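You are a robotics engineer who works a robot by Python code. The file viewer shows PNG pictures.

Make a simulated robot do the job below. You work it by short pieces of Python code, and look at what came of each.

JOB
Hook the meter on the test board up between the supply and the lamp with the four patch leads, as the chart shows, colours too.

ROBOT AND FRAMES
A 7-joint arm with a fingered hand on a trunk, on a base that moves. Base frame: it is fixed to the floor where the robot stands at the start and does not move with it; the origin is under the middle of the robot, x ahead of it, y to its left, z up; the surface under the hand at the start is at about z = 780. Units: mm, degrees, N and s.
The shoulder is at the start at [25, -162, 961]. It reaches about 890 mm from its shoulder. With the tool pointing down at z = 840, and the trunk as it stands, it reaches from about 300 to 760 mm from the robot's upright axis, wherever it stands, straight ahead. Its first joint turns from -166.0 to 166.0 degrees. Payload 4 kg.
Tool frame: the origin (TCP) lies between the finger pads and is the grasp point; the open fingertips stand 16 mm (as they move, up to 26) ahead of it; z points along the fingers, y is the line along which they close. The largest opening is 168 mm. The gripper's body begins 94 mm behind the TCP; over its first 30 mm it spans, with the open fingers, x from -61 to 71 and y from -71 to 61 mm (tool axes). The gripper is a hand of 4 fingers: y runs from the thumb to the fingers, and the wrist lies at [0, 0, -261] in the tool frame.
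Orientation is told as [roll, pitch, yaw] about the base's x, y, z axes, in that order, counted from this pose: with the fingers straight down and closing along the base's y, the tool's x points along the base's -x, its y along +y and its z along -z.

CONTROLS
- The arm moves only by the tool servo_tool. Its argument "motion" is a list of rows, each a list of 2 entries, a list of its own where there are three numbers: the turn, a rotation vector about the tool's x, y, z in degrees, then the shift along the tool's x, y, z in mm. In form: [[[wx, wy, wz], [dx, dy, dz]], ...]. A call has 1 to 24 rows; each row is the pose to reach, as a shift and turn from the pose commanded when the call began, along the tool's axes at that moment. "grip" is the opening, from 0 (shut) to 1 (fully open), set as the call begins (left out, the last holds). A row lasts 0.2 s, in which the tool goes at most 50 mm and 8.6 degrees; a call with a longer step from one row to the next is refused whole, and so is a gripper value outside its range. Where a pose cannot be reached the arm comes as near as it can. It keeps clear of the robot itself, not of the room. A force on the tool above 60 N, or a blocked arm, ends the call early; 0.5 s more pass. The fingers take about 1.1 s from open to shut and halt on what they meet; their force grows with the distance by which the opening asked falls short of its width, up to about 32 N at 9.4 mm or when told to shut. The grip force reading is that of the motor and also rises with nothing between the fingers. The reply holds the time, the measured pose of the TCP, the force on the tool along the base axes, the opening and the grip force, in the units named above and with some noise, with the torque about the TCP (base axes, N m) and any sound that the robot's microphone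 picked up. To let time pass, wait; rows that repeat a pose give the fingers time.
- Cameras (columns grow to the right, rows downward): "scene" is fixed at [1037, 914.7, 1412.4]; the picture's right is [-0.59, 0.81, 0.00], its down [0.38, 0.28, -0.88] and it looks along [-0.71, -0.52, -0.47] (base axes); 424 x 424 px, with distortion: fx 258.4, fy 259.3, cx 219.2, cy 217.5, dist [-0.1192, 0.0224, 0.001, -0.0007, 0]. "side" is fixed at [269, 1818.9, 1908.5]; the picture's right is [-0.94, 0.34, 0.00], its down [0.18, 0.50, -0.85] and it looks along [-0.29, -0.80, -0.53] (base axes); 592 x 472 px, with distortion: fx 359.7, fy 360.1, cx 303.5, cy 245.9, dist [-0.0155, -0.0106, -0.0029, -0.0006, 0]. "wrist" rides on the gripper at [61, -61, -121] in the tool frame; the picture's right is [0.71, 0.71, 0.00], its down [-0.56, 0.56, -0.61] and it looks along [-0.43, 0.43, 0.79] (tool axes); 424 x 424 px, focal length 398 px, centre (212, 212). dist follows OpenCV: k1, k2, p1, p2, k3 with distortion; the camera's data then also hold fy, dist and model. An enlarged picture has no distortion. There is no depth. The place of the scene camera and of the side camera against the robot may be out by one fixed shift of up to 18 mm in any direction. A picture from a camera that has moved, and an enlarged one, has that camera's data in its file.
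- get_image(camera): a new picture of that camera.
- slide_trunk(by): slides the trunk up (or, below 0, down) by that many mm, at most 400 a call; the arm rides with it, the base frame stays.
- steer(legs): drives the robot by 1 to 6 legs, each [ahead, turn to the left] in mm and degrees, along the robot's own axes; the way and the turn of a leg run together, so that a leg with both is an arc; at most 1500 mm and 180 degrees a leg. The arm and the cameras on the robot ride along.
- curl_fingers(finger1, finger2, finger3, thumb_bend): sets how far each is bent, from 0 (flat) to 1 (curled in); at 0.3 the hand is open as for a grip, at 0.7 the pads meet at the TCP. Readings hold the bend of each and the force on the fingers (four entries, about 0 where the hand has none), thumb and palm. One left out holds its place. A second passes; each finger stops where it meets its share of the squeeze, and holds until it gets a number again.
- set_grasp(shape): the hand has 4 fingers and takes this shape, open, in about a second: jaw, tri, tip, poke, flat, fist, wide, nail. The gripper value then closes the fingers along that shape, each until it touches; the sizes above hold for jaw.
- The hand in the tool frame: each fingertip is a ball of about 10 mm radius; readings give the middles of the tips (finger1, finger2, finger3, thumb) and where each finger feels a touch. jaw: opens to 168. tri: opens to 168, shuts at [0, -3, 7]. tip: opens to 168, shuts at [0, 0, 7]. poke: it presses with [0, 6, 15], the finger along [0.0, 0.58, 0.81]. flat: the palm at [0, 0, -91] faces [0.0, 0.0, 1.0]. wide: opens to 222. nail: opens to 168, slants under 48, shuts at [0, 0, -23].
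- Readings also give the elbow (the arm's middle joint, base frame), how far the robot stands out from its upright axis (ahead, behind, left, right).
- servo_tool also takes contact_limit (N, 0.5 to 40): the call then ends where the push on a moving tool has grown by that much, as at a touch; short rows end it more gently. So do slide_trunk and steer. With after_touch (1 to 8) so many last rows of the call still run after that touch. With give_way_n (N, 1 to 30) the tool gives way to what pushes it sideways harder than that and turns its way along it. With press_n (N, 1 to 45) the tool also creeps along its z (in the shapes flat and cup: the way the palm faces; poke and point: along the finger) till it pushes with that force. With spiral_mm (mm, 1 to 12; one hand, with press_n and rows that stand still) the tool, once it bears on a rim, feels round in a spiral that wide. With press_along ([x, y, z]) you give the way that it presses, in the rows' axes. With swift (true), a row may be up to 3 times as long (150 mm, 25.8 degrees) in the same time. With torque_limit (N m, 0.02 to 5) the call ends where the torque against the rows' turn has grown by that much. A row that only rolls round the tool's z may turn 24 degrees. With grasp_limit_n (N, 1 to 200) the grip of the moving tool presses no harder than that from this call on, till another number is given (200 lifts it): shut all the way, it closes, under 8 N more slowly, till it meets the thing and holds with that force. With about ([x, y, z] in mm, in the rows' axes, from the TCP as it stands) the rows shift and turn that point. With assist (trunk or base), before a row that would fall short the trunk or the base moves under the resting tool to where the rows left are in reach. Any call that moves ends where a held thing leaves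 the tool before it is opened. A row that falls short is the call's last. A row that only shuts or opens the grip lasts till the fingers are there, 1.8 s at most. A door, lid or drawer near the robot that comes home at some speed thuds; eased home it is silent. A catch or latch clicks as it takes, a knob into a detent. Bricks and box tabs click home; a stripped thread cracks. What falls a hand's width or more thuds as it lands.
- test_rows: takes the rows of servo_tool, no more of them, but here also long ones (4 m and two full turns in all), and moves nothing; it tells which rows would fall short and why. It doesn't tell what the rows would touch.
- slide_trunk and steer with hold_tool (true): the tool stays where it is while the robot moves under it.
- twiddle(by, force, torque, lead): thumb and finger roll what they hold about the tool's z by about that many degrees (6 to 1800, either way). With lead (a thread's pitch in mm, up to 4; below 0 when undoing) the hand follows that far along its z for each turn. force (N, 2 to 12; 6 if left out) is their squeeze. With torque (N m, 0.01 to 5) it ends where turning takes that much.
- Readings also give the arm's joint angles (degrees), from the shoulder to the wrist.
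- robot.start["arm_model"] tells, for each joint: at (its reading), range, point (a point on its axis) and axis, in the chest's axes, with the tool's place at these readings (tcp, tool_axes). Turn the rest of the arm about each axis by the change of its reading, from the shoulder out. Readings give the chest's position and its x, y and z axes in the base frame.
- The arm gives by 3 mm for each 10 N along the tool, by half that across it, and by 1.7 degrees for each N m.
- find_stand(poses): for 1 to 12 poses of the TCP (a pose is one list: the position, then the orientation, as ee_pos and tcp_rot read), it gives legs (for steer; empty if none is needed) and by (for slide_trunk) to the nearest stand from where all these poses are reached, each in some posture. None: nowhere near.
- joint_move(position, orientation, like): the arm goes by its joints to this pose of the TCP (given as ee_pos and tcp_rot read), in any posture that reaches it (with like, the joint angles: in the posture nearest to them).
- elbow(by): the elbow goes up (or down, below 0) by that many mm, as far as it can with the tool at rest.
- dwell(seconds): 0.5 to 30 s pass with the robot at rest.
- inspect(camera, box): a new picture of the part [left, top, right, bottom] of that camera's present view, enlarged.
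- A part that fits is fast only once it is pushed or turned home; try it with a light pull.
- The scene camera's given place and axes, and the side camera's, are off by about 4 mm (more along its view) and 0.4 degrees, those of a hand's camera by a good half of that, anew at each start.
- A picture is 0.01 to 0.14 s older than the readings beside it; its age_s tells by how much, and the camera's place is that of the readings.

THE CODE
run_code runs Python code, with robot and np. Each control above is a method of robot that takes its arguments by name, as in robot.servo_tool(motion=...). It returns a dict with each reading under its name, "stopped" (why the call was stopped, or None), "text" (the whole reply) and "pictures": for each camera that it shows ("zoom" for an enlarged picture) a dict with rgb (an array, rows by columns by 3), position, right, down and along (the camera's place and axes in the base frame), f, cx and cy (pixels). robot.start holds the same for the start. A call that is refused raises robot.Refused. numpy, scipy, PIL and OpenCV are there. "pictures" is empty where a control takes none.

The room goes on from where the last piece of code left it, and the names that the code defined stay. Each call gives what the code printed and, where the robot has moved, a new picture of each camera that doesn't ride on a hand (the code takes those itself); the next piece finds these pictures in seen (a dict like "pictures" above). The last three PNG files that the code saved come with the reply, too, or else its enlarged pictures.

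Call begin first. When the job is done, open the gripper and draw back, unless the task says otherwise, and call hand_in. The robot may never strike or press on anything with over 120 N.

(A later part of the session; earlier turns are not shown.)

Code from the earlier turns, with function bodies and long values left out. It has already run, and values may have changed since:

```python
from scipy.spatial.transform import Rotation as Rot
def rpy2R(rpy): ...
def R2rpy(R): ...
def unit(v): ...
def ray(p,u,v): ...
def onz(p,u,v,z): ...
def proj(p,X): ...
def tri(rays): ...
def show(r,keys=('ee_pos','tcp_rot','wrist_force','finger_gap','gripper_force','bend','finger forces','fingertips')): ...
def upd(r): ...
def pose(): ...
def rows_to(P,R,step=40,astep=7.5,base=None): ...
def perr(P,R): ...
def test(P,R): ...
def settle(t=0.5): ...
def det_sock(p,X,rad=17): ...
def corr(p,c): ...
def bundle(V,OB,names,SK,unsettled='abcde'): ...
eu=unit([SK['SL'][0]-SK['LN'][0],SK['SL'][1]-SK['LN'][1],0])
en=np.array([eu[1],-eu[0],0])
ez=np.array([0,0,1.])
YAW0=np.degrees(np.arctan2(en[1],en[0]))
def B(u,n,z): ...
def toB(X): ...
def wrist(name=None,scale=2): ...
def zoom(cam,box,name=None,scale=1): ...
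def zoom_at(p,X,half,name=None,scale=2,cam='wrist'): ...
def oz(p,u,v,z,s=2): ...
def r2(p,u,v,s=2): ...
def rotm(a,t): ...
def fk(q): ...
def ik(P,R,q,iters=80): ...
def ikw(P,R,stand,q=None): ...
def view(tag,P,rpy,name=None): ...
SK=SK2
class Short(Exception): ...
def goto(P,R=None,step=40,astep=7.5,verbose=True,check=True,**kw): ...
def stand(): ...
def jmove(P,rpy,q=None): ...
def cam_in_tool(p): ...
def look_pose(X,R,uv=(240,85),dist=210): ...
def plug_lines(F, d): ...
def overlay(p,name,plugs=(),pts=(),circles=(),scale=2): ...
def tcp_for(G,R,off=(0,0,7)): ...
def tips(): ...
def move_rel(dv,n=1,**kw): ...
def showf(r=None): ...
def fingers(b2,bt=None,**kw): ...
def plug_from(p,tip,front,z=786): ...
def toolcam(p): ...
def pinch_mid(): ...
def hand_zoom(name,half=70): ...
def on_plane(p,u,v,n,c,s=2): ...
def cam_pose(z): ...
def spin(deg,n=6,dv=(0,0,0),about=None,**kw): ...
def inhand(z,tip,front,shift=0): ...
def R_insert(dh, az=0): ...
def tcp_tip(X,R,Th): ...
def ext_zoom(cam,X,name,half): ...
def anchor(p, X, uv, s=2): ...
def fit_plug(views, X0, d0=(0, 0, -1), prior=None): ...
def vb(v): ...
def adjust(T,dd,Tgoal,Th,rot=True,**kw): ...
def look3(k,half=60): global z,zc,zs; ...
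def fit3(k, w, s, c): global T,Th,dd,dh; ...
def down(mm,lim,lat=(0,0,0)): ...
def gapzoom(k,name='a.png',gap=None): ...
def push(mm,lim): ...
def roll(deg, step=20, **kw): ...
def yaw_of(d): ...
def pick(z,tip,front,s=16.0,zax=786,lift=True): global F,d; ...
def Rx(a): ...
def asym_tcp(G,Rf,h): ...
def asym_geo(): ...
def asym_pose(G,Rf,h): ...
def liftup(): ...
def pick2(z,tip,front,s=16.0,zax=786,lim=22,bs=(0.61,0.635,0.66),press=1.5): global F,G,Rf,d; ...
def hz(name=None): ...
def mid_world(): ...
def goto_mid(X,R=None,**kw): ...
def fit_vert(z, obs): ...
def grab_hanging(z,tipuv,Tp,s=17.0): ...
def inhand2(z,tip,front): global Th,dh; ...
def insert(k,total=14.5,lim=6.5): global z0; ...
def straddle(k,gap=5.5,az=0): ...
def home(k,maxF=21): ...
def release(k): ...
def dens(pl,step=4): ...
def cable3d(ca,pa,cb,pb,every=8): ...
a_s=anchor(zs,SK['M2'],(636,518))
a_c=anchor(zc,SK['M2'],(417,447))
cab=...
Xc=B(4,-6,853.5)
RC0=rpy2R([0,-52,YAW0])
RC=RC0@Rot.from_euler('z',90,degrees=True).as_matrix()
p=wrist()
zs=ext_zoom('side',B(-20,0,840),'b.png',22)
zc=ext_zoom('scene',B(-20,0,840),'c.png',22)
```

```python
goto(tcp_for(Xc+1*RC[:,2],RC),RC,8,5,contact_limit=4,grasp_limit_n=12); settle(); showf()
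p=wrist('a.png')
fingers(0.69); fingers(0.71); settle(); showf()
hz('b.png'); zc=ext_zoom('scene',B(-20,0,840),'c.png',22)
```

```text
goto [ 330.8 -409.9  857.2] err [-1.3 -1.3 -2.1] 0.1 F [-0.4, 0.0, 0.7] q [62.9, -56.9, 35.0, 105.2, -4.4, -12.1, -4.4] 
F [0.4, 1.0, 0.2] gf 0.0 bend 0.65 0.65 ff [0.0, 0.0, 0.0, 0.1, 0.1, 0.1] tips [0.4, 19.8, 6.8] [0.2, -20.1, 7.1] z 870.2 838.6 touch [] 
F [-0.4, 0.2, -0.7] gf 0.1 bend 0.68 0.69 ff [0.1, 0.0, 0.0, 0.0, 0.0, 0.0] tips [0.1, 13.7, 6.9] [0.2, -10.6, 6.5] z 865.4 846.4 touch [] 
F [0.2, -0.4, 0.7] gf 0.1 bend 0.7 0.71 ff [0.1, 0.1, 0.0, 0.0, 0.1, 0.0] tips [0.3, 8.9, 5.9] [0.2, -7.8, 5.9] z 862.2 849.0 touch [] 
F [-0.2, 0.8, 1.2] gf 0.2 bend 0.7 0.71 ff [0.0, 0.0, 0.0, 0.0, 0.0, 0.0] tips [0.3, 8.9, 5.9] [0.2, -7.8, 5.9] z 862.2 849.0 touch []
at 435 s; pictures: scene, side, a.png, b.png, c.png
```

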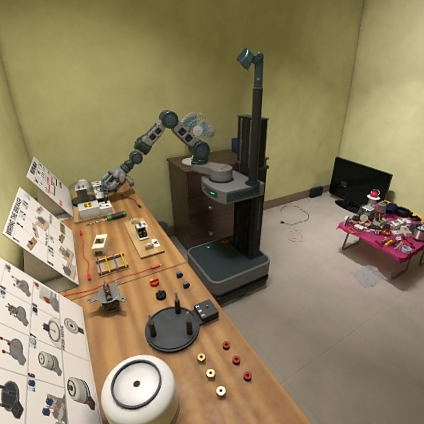

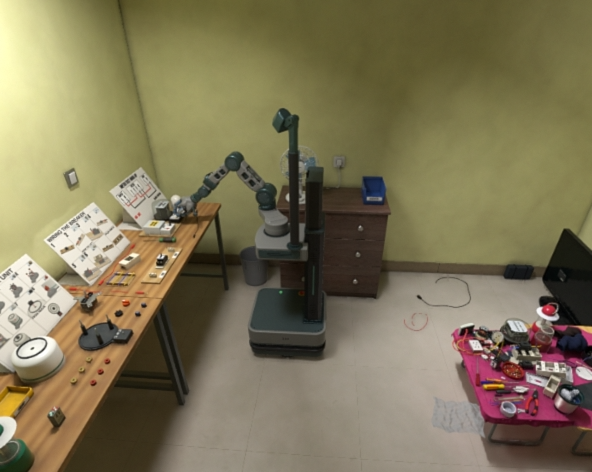

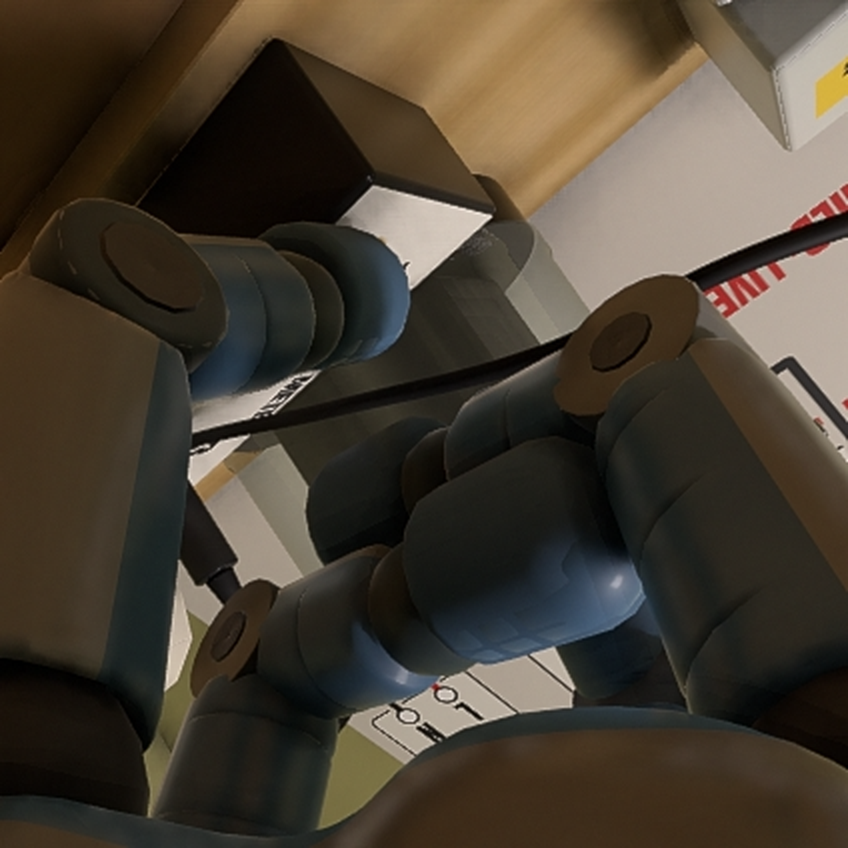

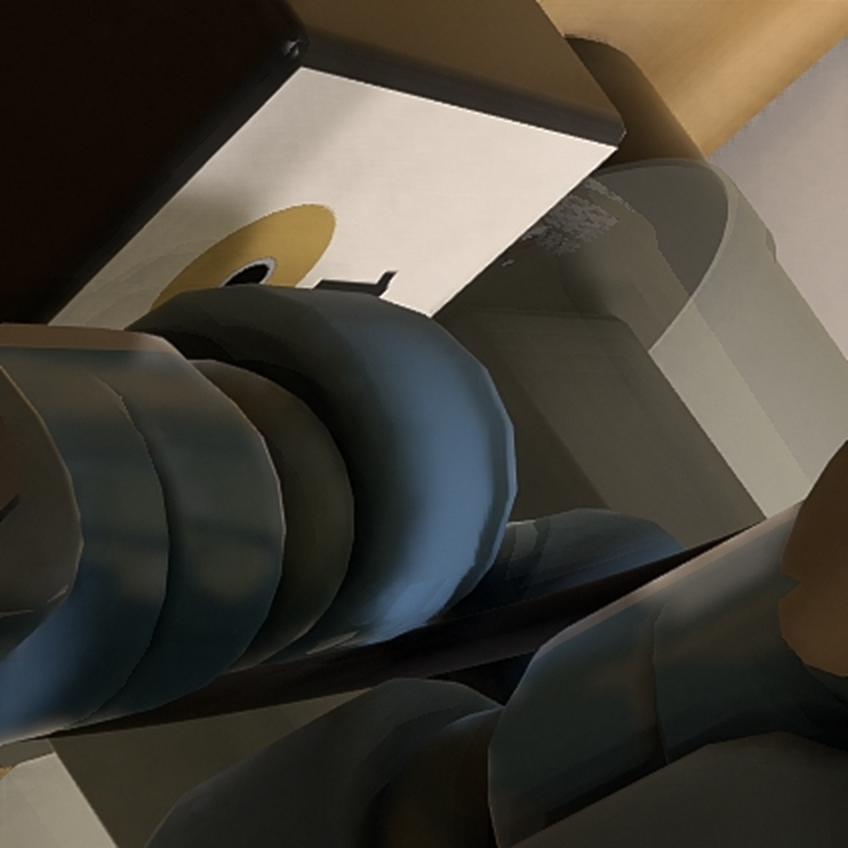

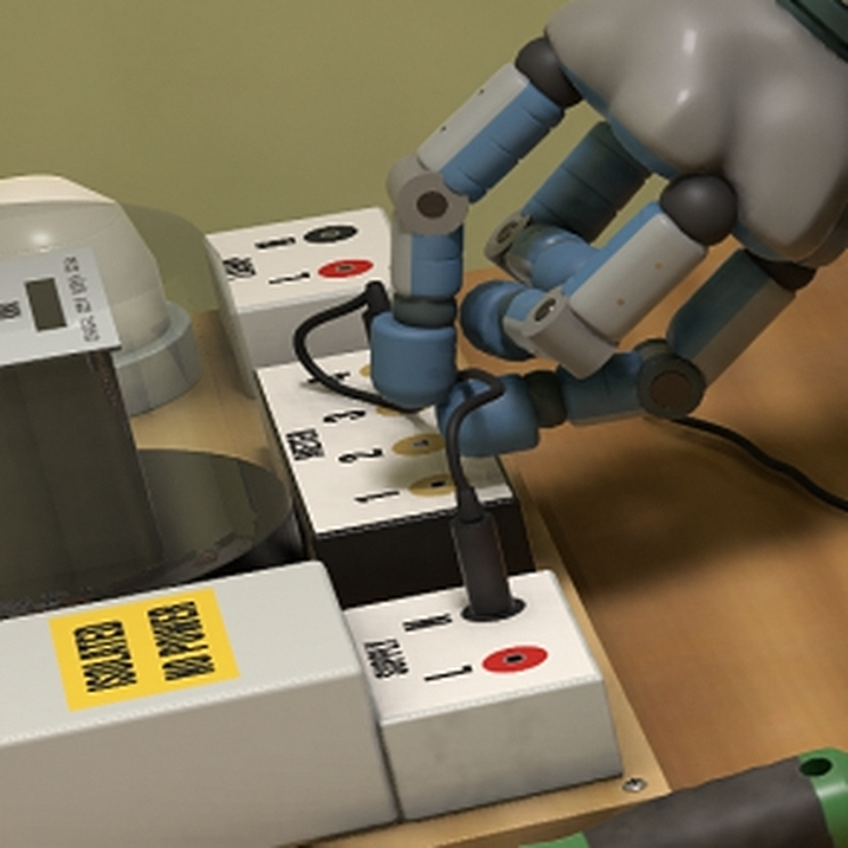

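```python
fingers(0.665); move_rel(-6*RC[:,2],2); settle()
hz('a.png')
fingers(0.69); fingers(0.71); settle(); showf()
hz('b.png'); zc=ext_zoom('scene',B(0,0,850),'c.png',12)
```

```text
F [0.2, 0.0, -1.2] gf 0.1 bend 0.67 0.66 ff [0.0, 0.0, 0.1, 0.1, 0.0, 0.0] tips [0.6, 17.0, 5.4] [0.6, -18.2, 6.3] z 868.9 840.6 touch [] 
F [-0.8, -0.5, -0.5] gf 0.0 bend 0.69 0.69 ff [0.0, 0.1, 0.0, 0.0, 0.0, 0.1] tips [0.6, 11.3, 7.0] [0.7, -11.6, 7.8] z 866.7 848.2 touch [] 
F [-0.1, 0.7, 0.7] gf 0.2 bend 0.7 0.7 ff [0.0, 0.0, 0.0, 0.1, 0.0, 0.0] tips [1.0, 10.3, 6.6] [-0.3, -10.5, 7.2] z 866.2 849.4 touch [] 
F [0.1, -0.6, 0.0] gf 0.1 bend 0.7 0.7 ff [0.0, 0.1, 0.0, 0.0, 0.1, 0.0] tips [1.0, 10.3, 6.6] [-0.3, -10.5, 7.2] z 866.2 849.4 touch []
at 439 s; pictures: scene, side, a.png, b.png, c.png
```

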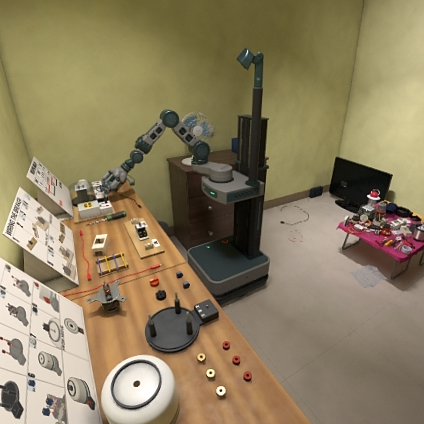

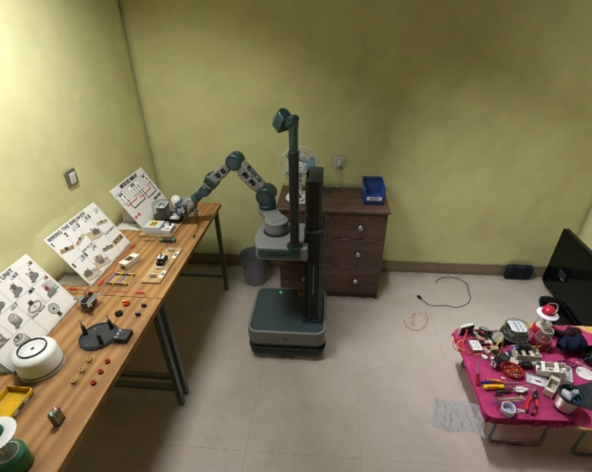

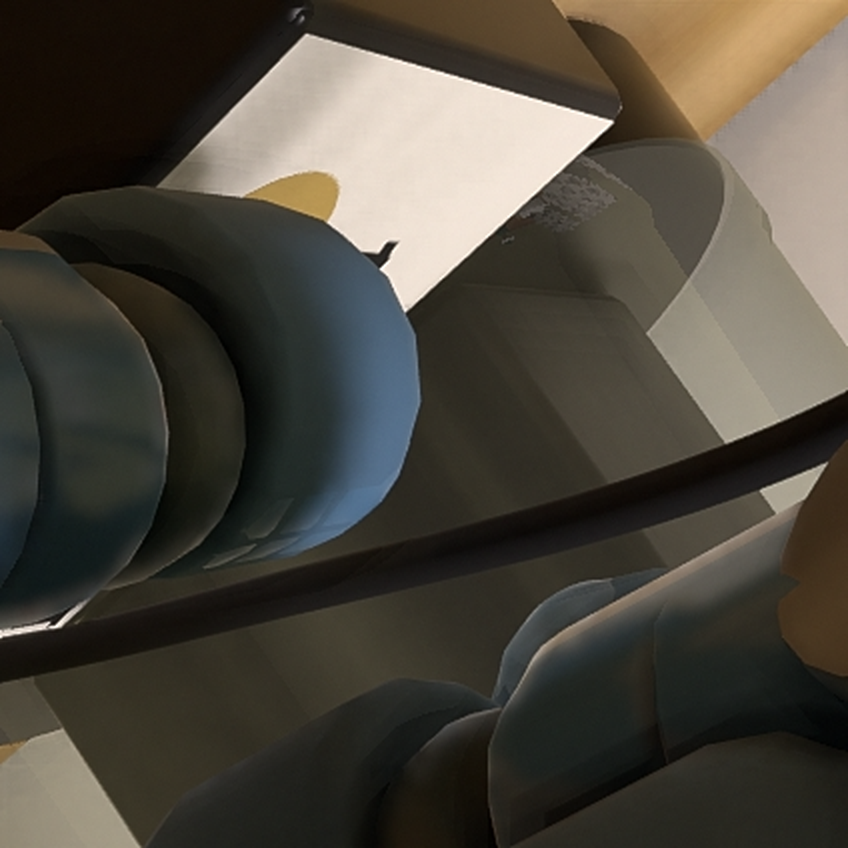

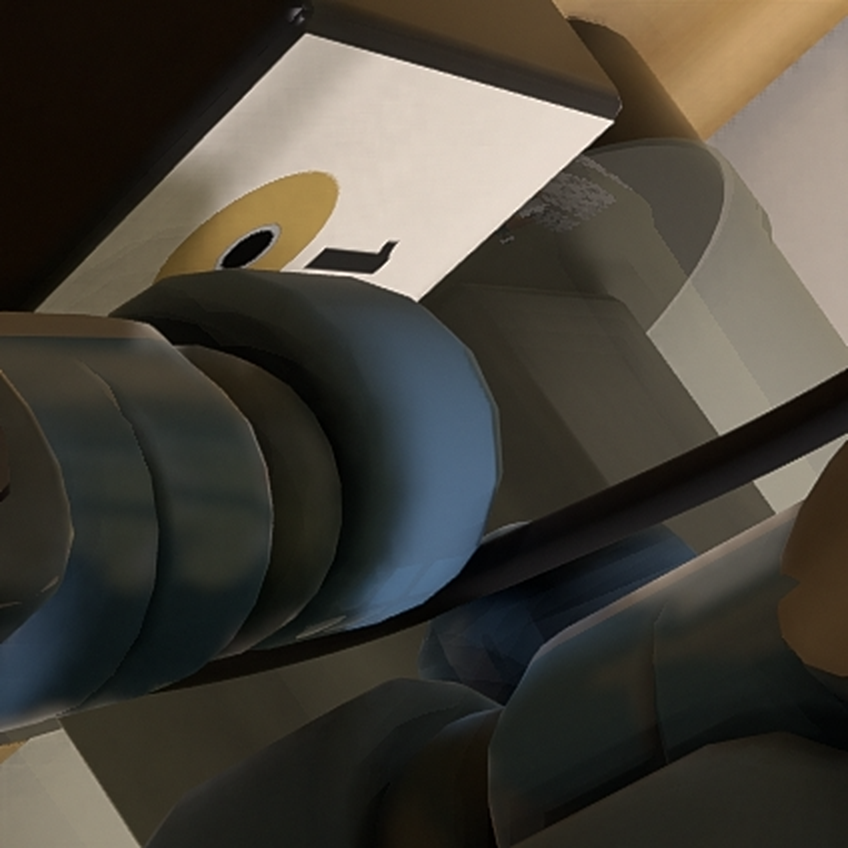

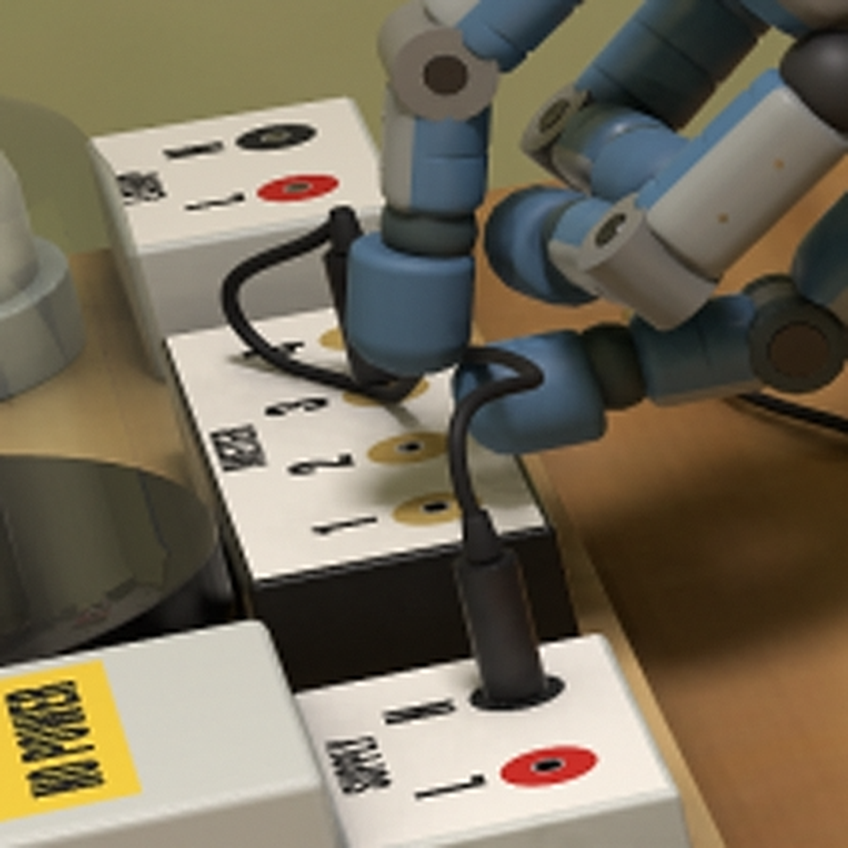

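```python
fingers(0.73); 
r=move_rel(16*en+4*eu,8,contact_limit=6); showf(); print(vb(np.array(r['wrist_force'])))
ext_zoom('scene',B(-30,0,845),'a.png',14)
r=move_rel(8*en+10*eu,6,contact_limit=6); showf(); print(vb(np.array(r['wrist_force'])))
ext_zoom('scene',B(-30,0,845),'b.png',14); ext_zoom('side',B(-30,0,845),'c.png',18); print(toB(mid_world()))
```

```text
F [-0.2, -0.6, 0.1] gf 0.2 bend 0.7 0.69 ff [0.1, 0.0, 0.0, 0.0, 0.0, 0.0] tips [0.1, 9.3, 5.7] [0.9, -8.3, 5.8] z 865.8 851.9 touch [] 
F [-0.2, -0.2, -0.5] gf 0.0 bend 0.7 0.69 ff [0.0, 0.0, 0.1, 0.1, 0.0, 0.0] tips [0.1, 9.3, 5.7] [0.9, -8.3, 5.8] z 866.6 852.7 touch [] 
[-0.3 -0.1 -0.5]
F [-0.5, 0.1, 0.4] gf 0.0 bend 0.7 0.69 ff [0.0, 0.1, 0.0, 0.0, 0.1, 0.0] tips [0.1, 9.3, 5.7] [0.9, -8.3, 5.8] z 865.1 851.2 touch [] 
[-0.1 -0.5  0.4]
[ 19.9  12.7 858.2]
at 444 s; pictures: scene, side, a.png, b.png, c.png
```

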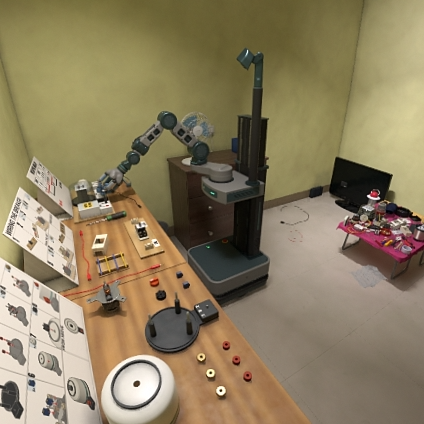

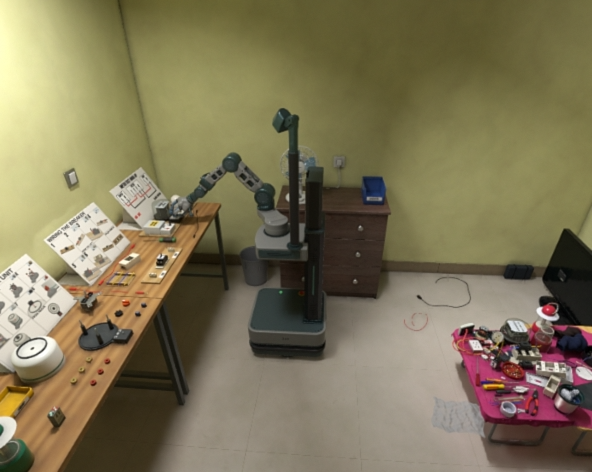

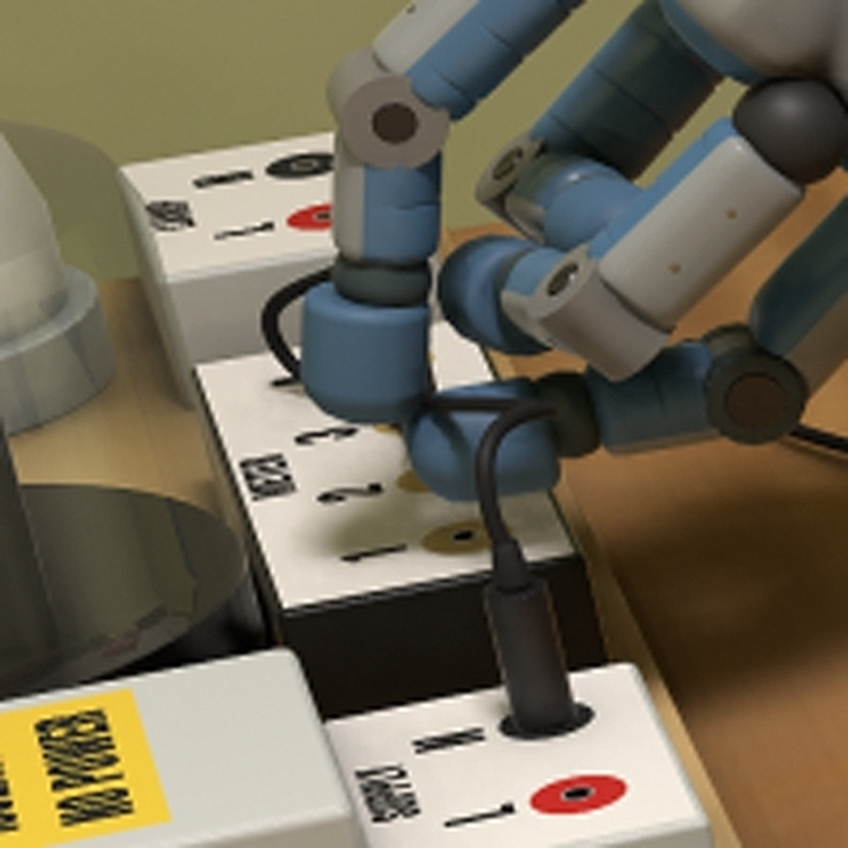

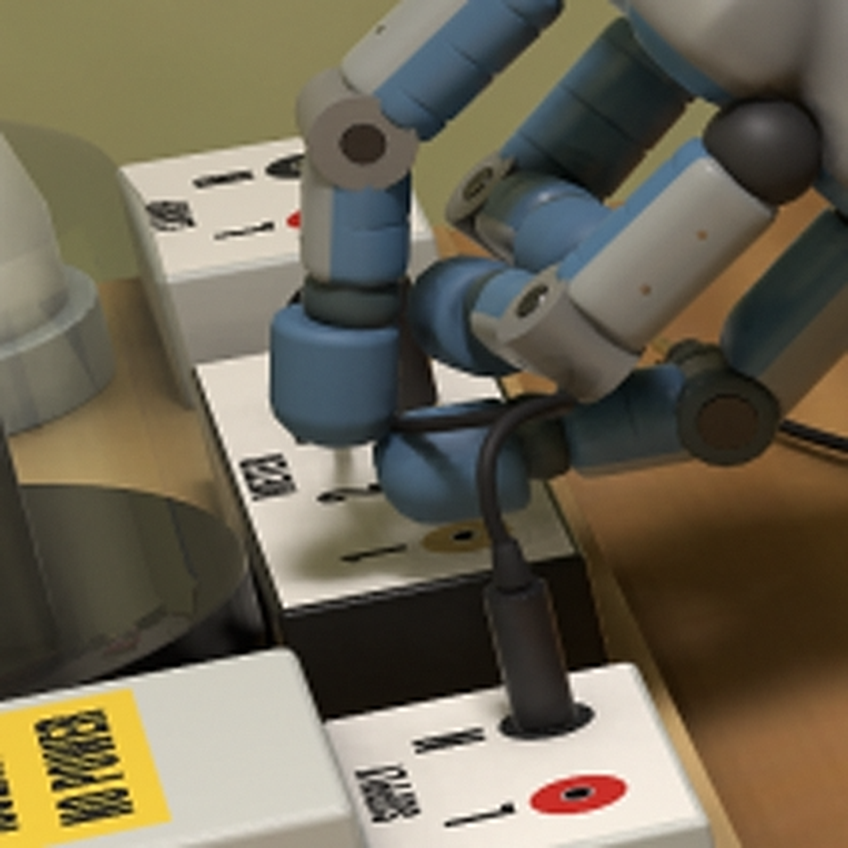

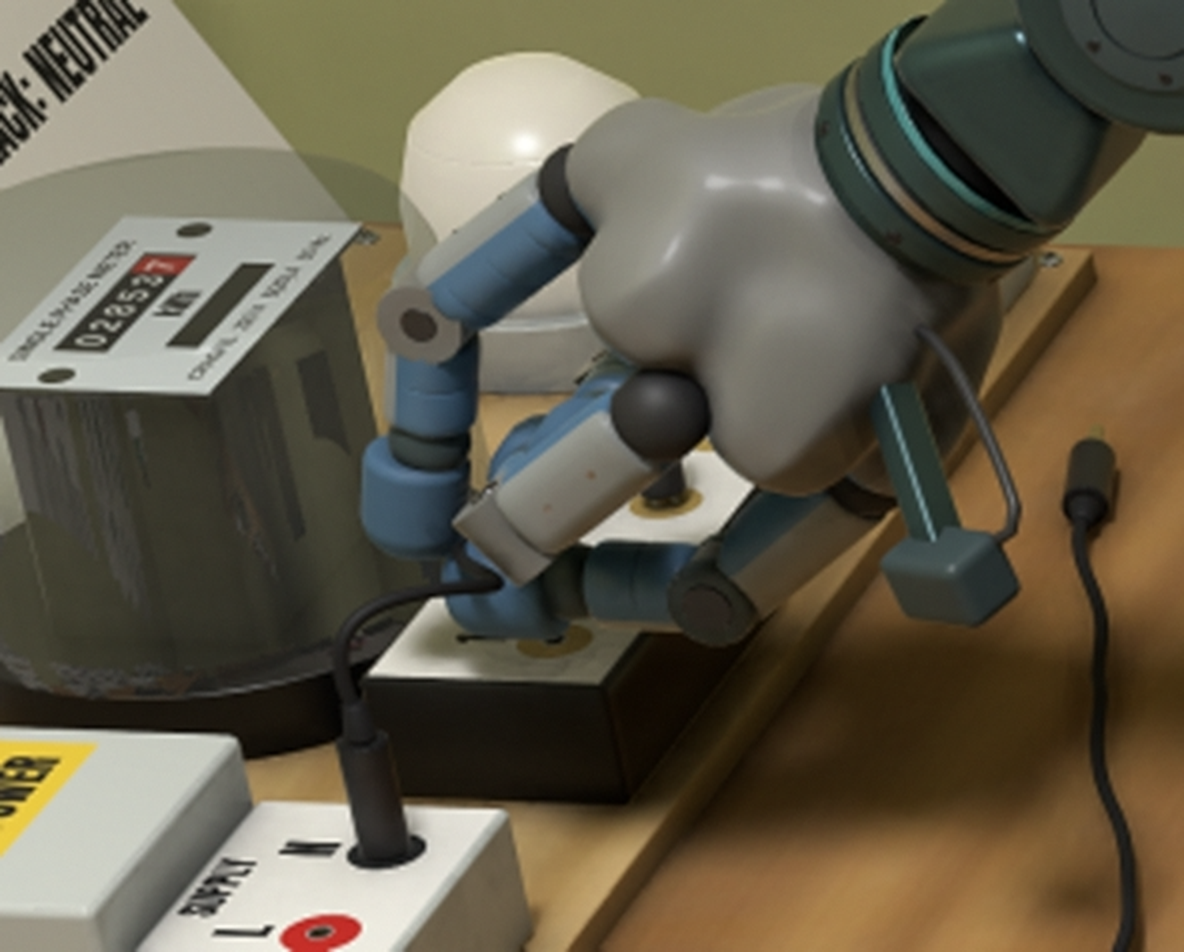

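```python
r=move_rel(22*en-12*ez-2*eu,8,contact_limit=4); showf(); print(toB(mid_world()))
ext_zoom('scene',B(-30,0,845),'a.png',18)
fingers(0.665); 
r=move_rel(-50*en+8*ez,10,contact_limit=4); move_rel(-30*en+30*ez,3); settle()
zc=ext_zoom('scene',B(-20,0,845),'b.png',18); zs=ext_zoom('side',B(-20,0,845),'c.png',18)
```

```text
F [-0.5, -1.2, 0.2] gf 0.0 bend 0.7 0.69 ff [0.1, 0.0, 0.0, 0.1, 0.0, 0.0] tips [0.1, 9.3, 5.7] [0.9, -8.3, 5.8] z 853.0 839.1 touch [] 
[ 17.   35.6 846.1]
F [2.0, -1.1, 6.4] gf 3.9 bend 0.66 0.66 ff [0.1, 0.0, 0.0, 0.0, 6.8, 0.1] tips [-0.7, 17.8, 6.5] [-0.1, -19.6, 5.9] z 863.7 834.5 touch [[0.0, -41.3, -5.4]]
at 452 s; pictures: scene, side, a.png, b.png, c.png
```

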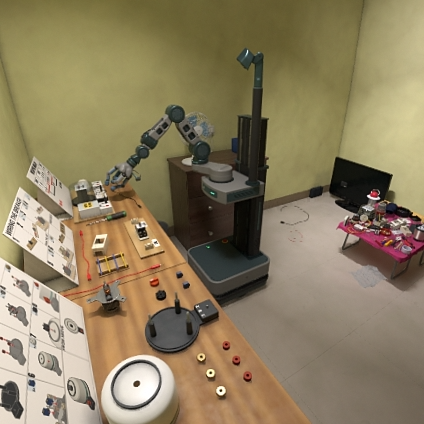

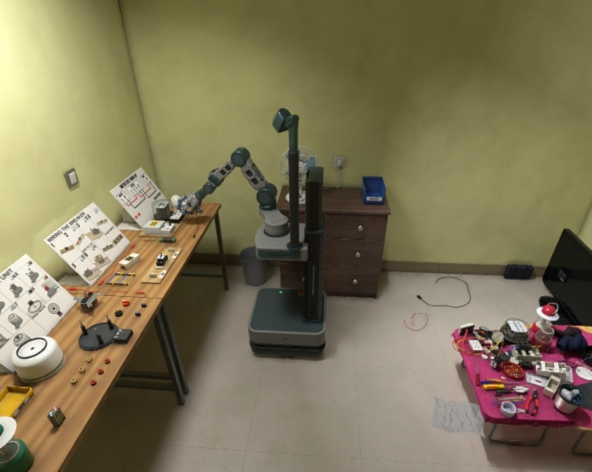

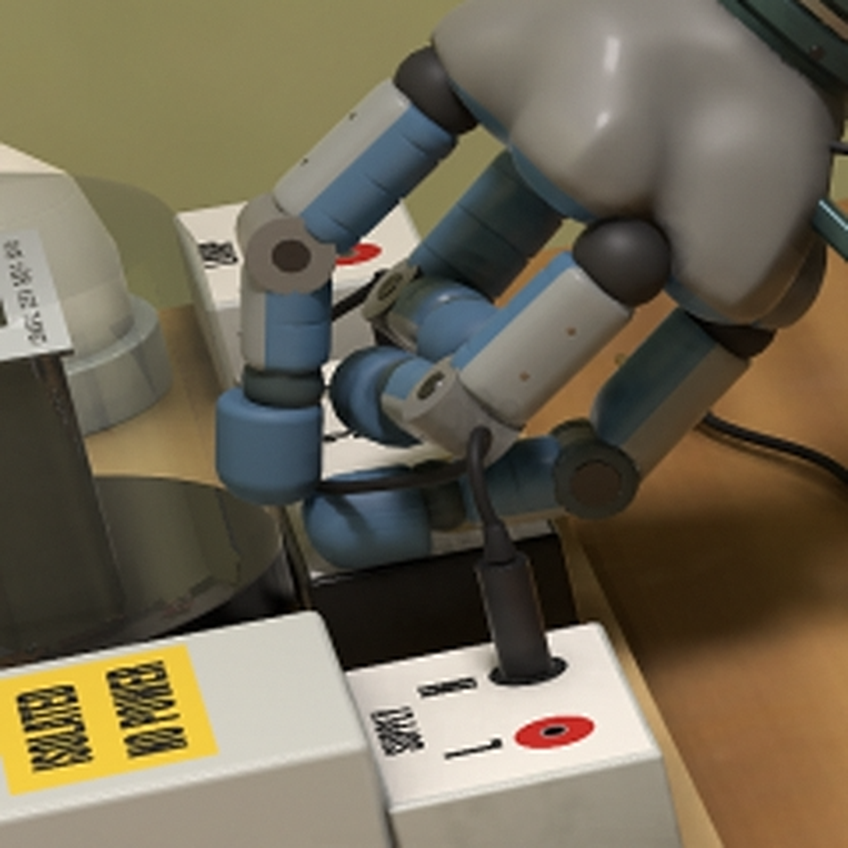

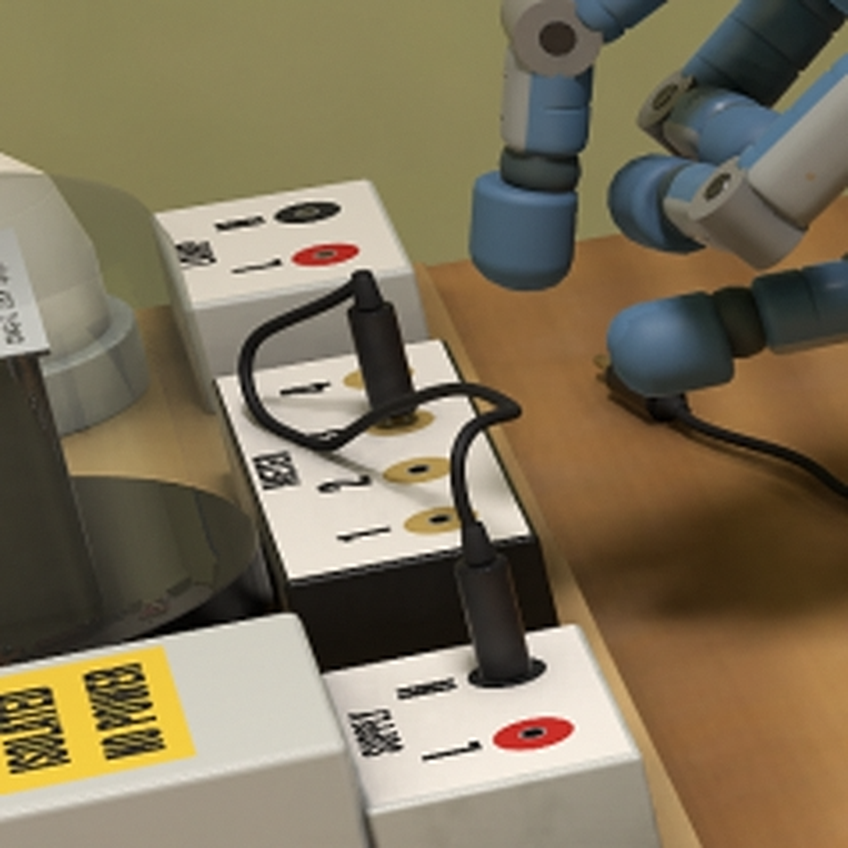

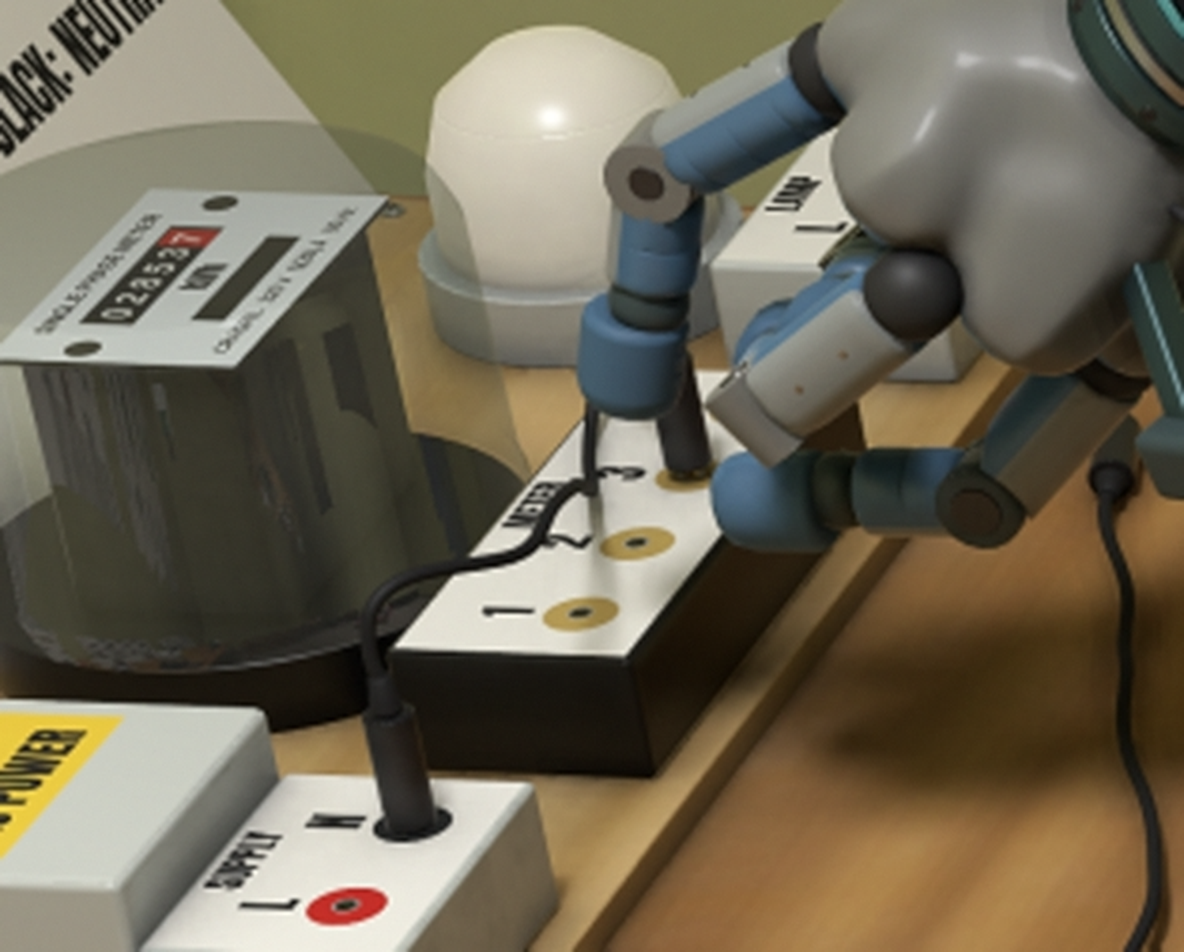

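```python
RP=rpy2R([0,-55,YAW0]); S_=SK['M3']
move_rel(-10*en+10*ez,2)
fingers(0.645,0.655)
goto(tcp_for(S_+[0,0,50]-45*en,RP),RP); settle()
goto(tcp_for(S_+[0,0,41.5],RP),RP,6,3,contact_limit=4); settle(); showf()
p=wrist(); z=zoom_at(p,S_+[0,0,20],90); overlay(z,'a.png',[(S_+[0,0,3],-ez)],pts=[mid_world()],circles=[(S_,9)])
ext_zoom('side',S_+[0,0,25],'b.png',14); ext_zoom('scene',S_+[0,0,25],'c.png',14); print(vb(mid_world()-S_))
```

```text
F [-0.4, -1.0, -0.2] gf 0.1 bend 0.64 0.65 ff [0.0, 0.0, 0.0, 0.0, 0.1, 0.0] tips [0.8, 21.4, 7.4] [-0.3, -19.5, 7.3] z 910.1 878.1 touch [] 
goto [ 262.2 -467.   877.9] err [ 0.8 -0.3  0.6] 0.3 F [0.7, -0.4, -0.1] q [77.3, -59.3, 34.2, 104.3, -14.8, -11.9, -103.3] 
goto [ 303.4 -485.1  869.4] err [-1.2 -1.5  0.3] 0.3 F [-0.4, -0.7, 0.9] q [71.4, -54.3, 40.3, 95.2, -13.9, -9.2, -102.0] 
F [0.6, -0.3, 0.6] gf 0.0 bend 0.64 0.65 ff [0.0, 0.0, 0.1, 0.0, 0.0, 0.0] tips [0.8, 21.4, 7.4] [-0.3, -19.5, 7.3] z 864.4 865.2 touch [] 
[ 2.6  0.4 40.9]
at 460 s; pictures: scene, side, a.png, b.png, c.png
```

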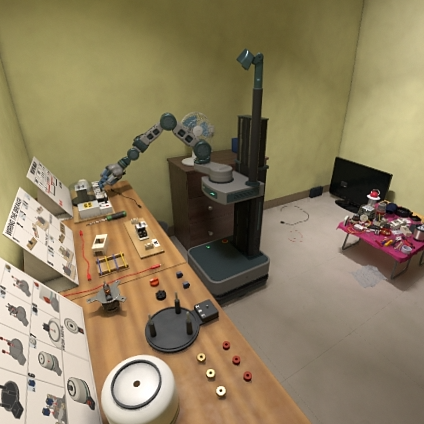

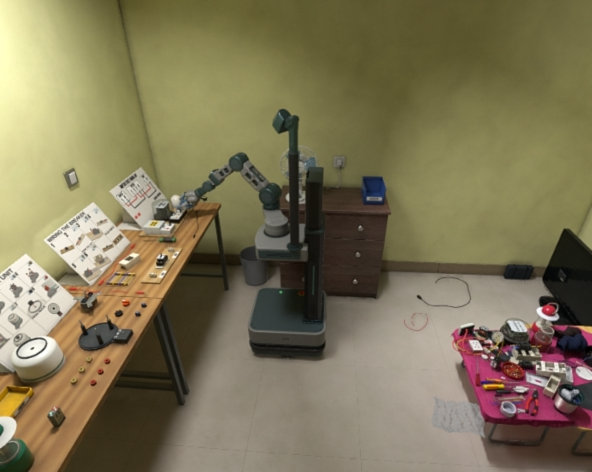

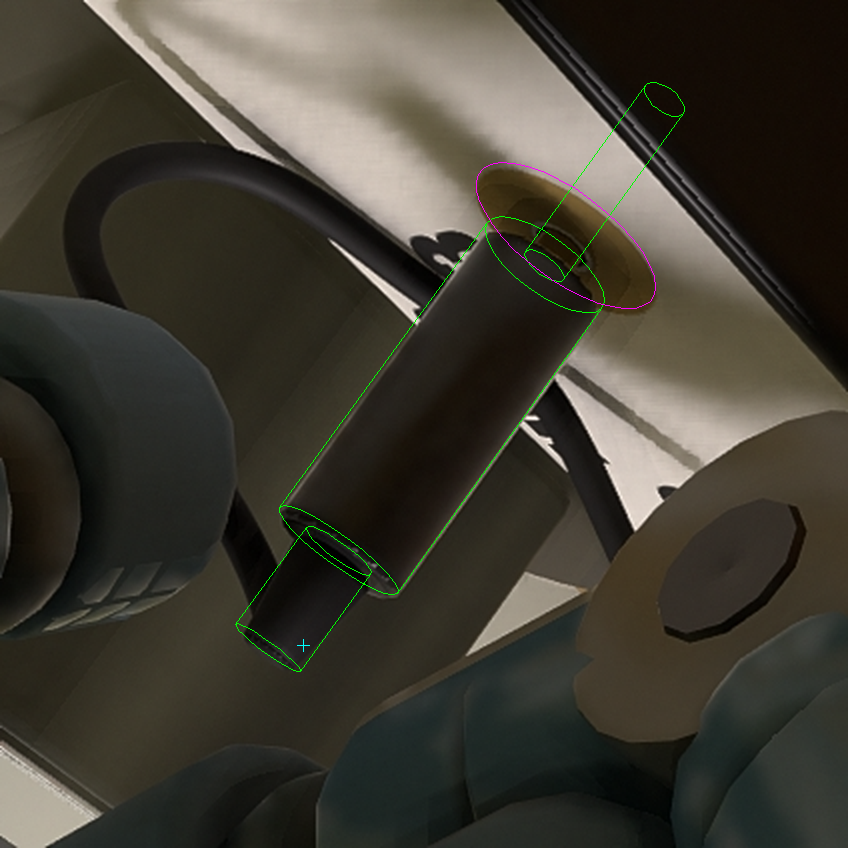

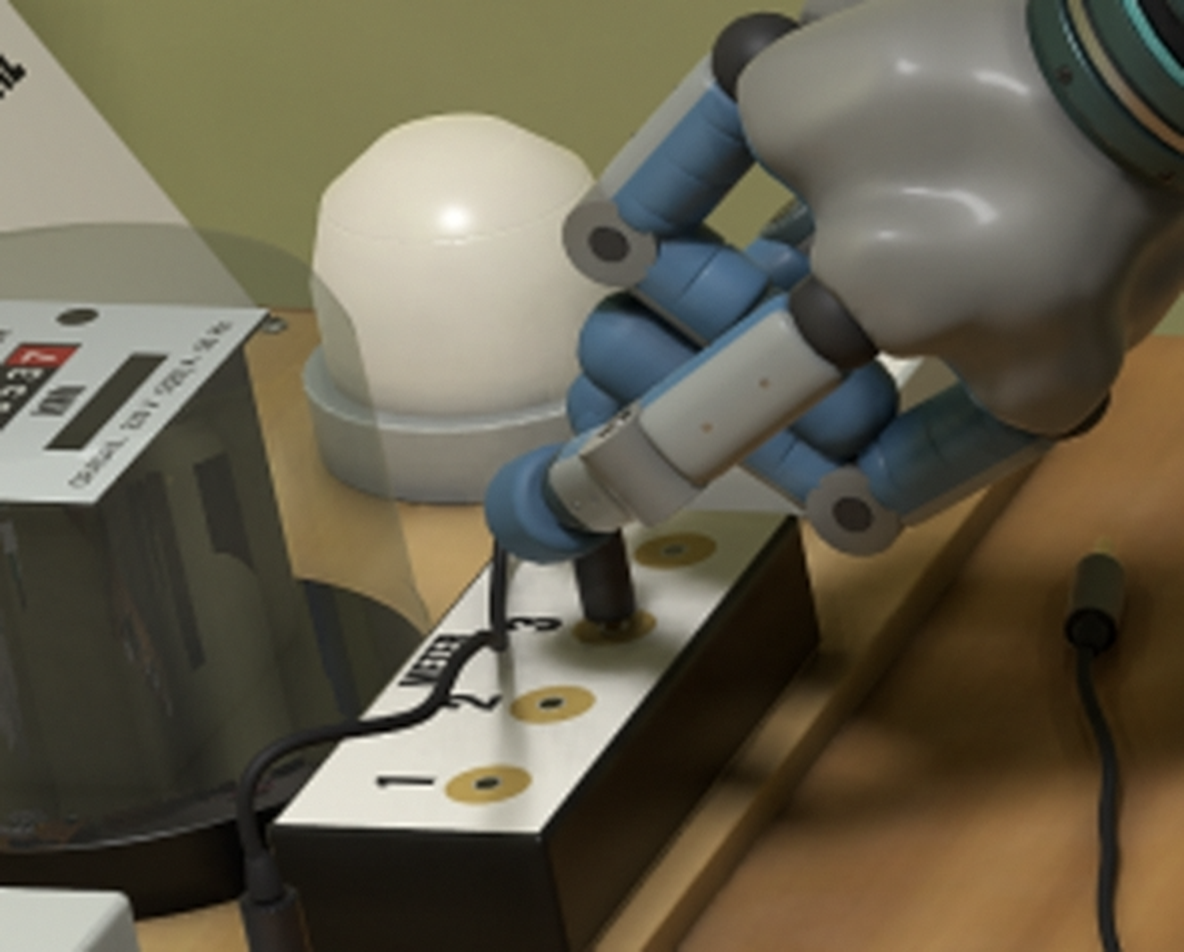

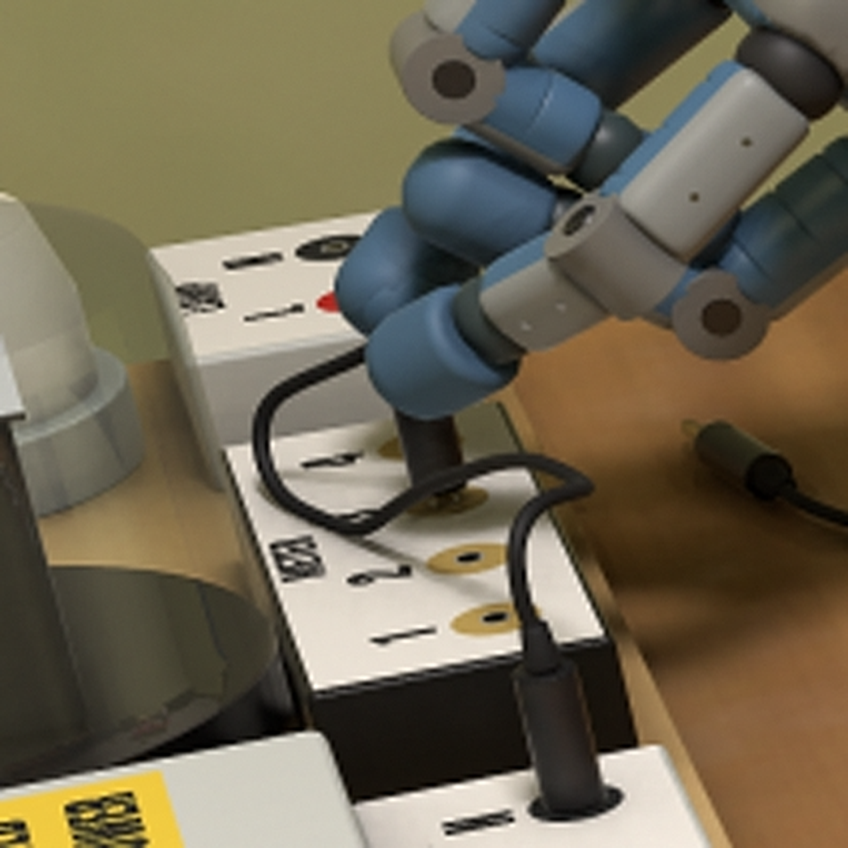

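```python
move_rel(-1.5*eu,1); home('M3'); z=release('M3')
ext_zoom('side',S_+[0,0,25],'b.png',14); ext_zoom('scene',S_+[0,0,25],'c.png',14)
```

```text
F [1.0, 1.2, -0.3] gf 5.6 bend 0.7 0.7 ff [0.0, 5.6, 0.0, 0.0, 4.2, 0.0] tips [-0.2, 9.9, 8.3] [-0.5, -11.3, 6.5] z 864.8 866.0 touch [[1.2, 2.7, 9.4], [0.3, -3.1, 8.2]] 
F [-0.2, 0.2, -0.4] gf 5.3 bend 0.7 0.71 ff [0.1, 5.5, 0.1, 0.0, 4.8, 0.1] tips [0.4, 10.6, 6.7] [-0.8, -9.6, 6.4] z 864.9 866.0 touch [[1.2, 2.8, 7.9], [0.5, -2.4, 8.2]] 
tipz 41.2 42.3 Fb [0.8 0.4 2.3] ff [0.0, 6.2, 0.0, 0.0, 5.4, 0.0] [0.4, 10.6, 6.7] [-0.8, -9.6, 6.4]  []
tipz 41.2 42.3 Fb [ 0.7 -0.5  3.8] ff [0.0, 6.4, 0.0, 0.0, 5.6, 0.0] [0.4, 10.6, 6.7] [-0.8, -9.6, 6.4]  []
tipz 40.7 41.8 Fb [ 1.4 -0.1  7.4] ff [0.1, 7.4, 0.0, 0.0, 6.2, 0.0] [0.4, 10.6, 6.7] [-0.8, -9.6, 6.4]  []
tipz 37.9 39.0 Fb [ 0.7 -1.   8.7] ff [0.1, 8.2, 0.1, 0.1, 5.8, 0.0] [0.4, 10.6, 6.7] [-0.9, -10.5, 6.7]  []
tipz 37.1 38.2 Fb [-0.  -1.1  8.3] ff [0.1, 8.2, 0.0, 0.0, 5.9, 0.0] [0.4, 10.6, 6.7] [-0.9, -10.5, 6.7]  []
tipz 35.9 37.0 Fb [ 0.3 -0.7 10.5] ff [0.1, 9.2, 0.0, 0.0, 5.7, 0.0] [0.4, 10.6, 6.7] [-0.9, -10.5, 6.7]  []
tipz 35.2 35.7 Fb [ 1.5 -0.4 12.3] ff [0.1, 8.2, 0.0, 0.1, 4.7, 0.0] [0.3, 10.9, 7.3] [-0.1, -11.3, 7.0]  []
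tipz 35.4 36.1 Fb [-0.6 -0.5 16.5] ff [0.0, 10.9, 0.0, 0.0, 8.4, 0.0] [0.3, 10.9, 7.3] [-0.1, -9.6, 6.6]  []
tipz 35.6 36.1 Fb [ 0.9 -1.8 17.8] ff [0.0, 13.6, 0.1, 0.1, 8.0, 0.0] [0.0, 10.2, 7.5] [-0.2, -11.3, 6.9]  []
tipz 35.4 35.9 Fb [ 1.6 -0.6 20.2] ff [0.1, 12.5, 0.0, 0.0, 8.0, 0.0] [0.0, 10.2, 7.5] [-0.2, -11.3, 6.9]  []
tipz 35.4 36.2 Fb [ 0.6 -4.1 23.2] ff [0.0, 15.8, 0.0, 0.0, 11.2, 0.0] [0.1, 11.8, 7.3] [-0.1, -9.9, 6.1]  []
SNAP False
F [0.0, 0.4, -0.1] gf 0.1 bend 0.64 0.64 ff [0.0, 0.1, 0.0, 0.0, 0.1, 0.0] tips [-0.3, 21.6, 7.0] [0.0, -21.7, 7.0] z 850.2 849.9 touch [] 
F [-0.2, -0.9, -0.2] gf 0.0 bend 0.64 0.64 ff [0.0, 0.0, 0.0, 0.0, 0.0, 0.0] tips [-0.3, 21.6, 7.0] [0.0, -21.7, 7.0] z 855.0 854.7 touch []
at 475 s; pictures: scene, side, a.png, b.png, c.png
```

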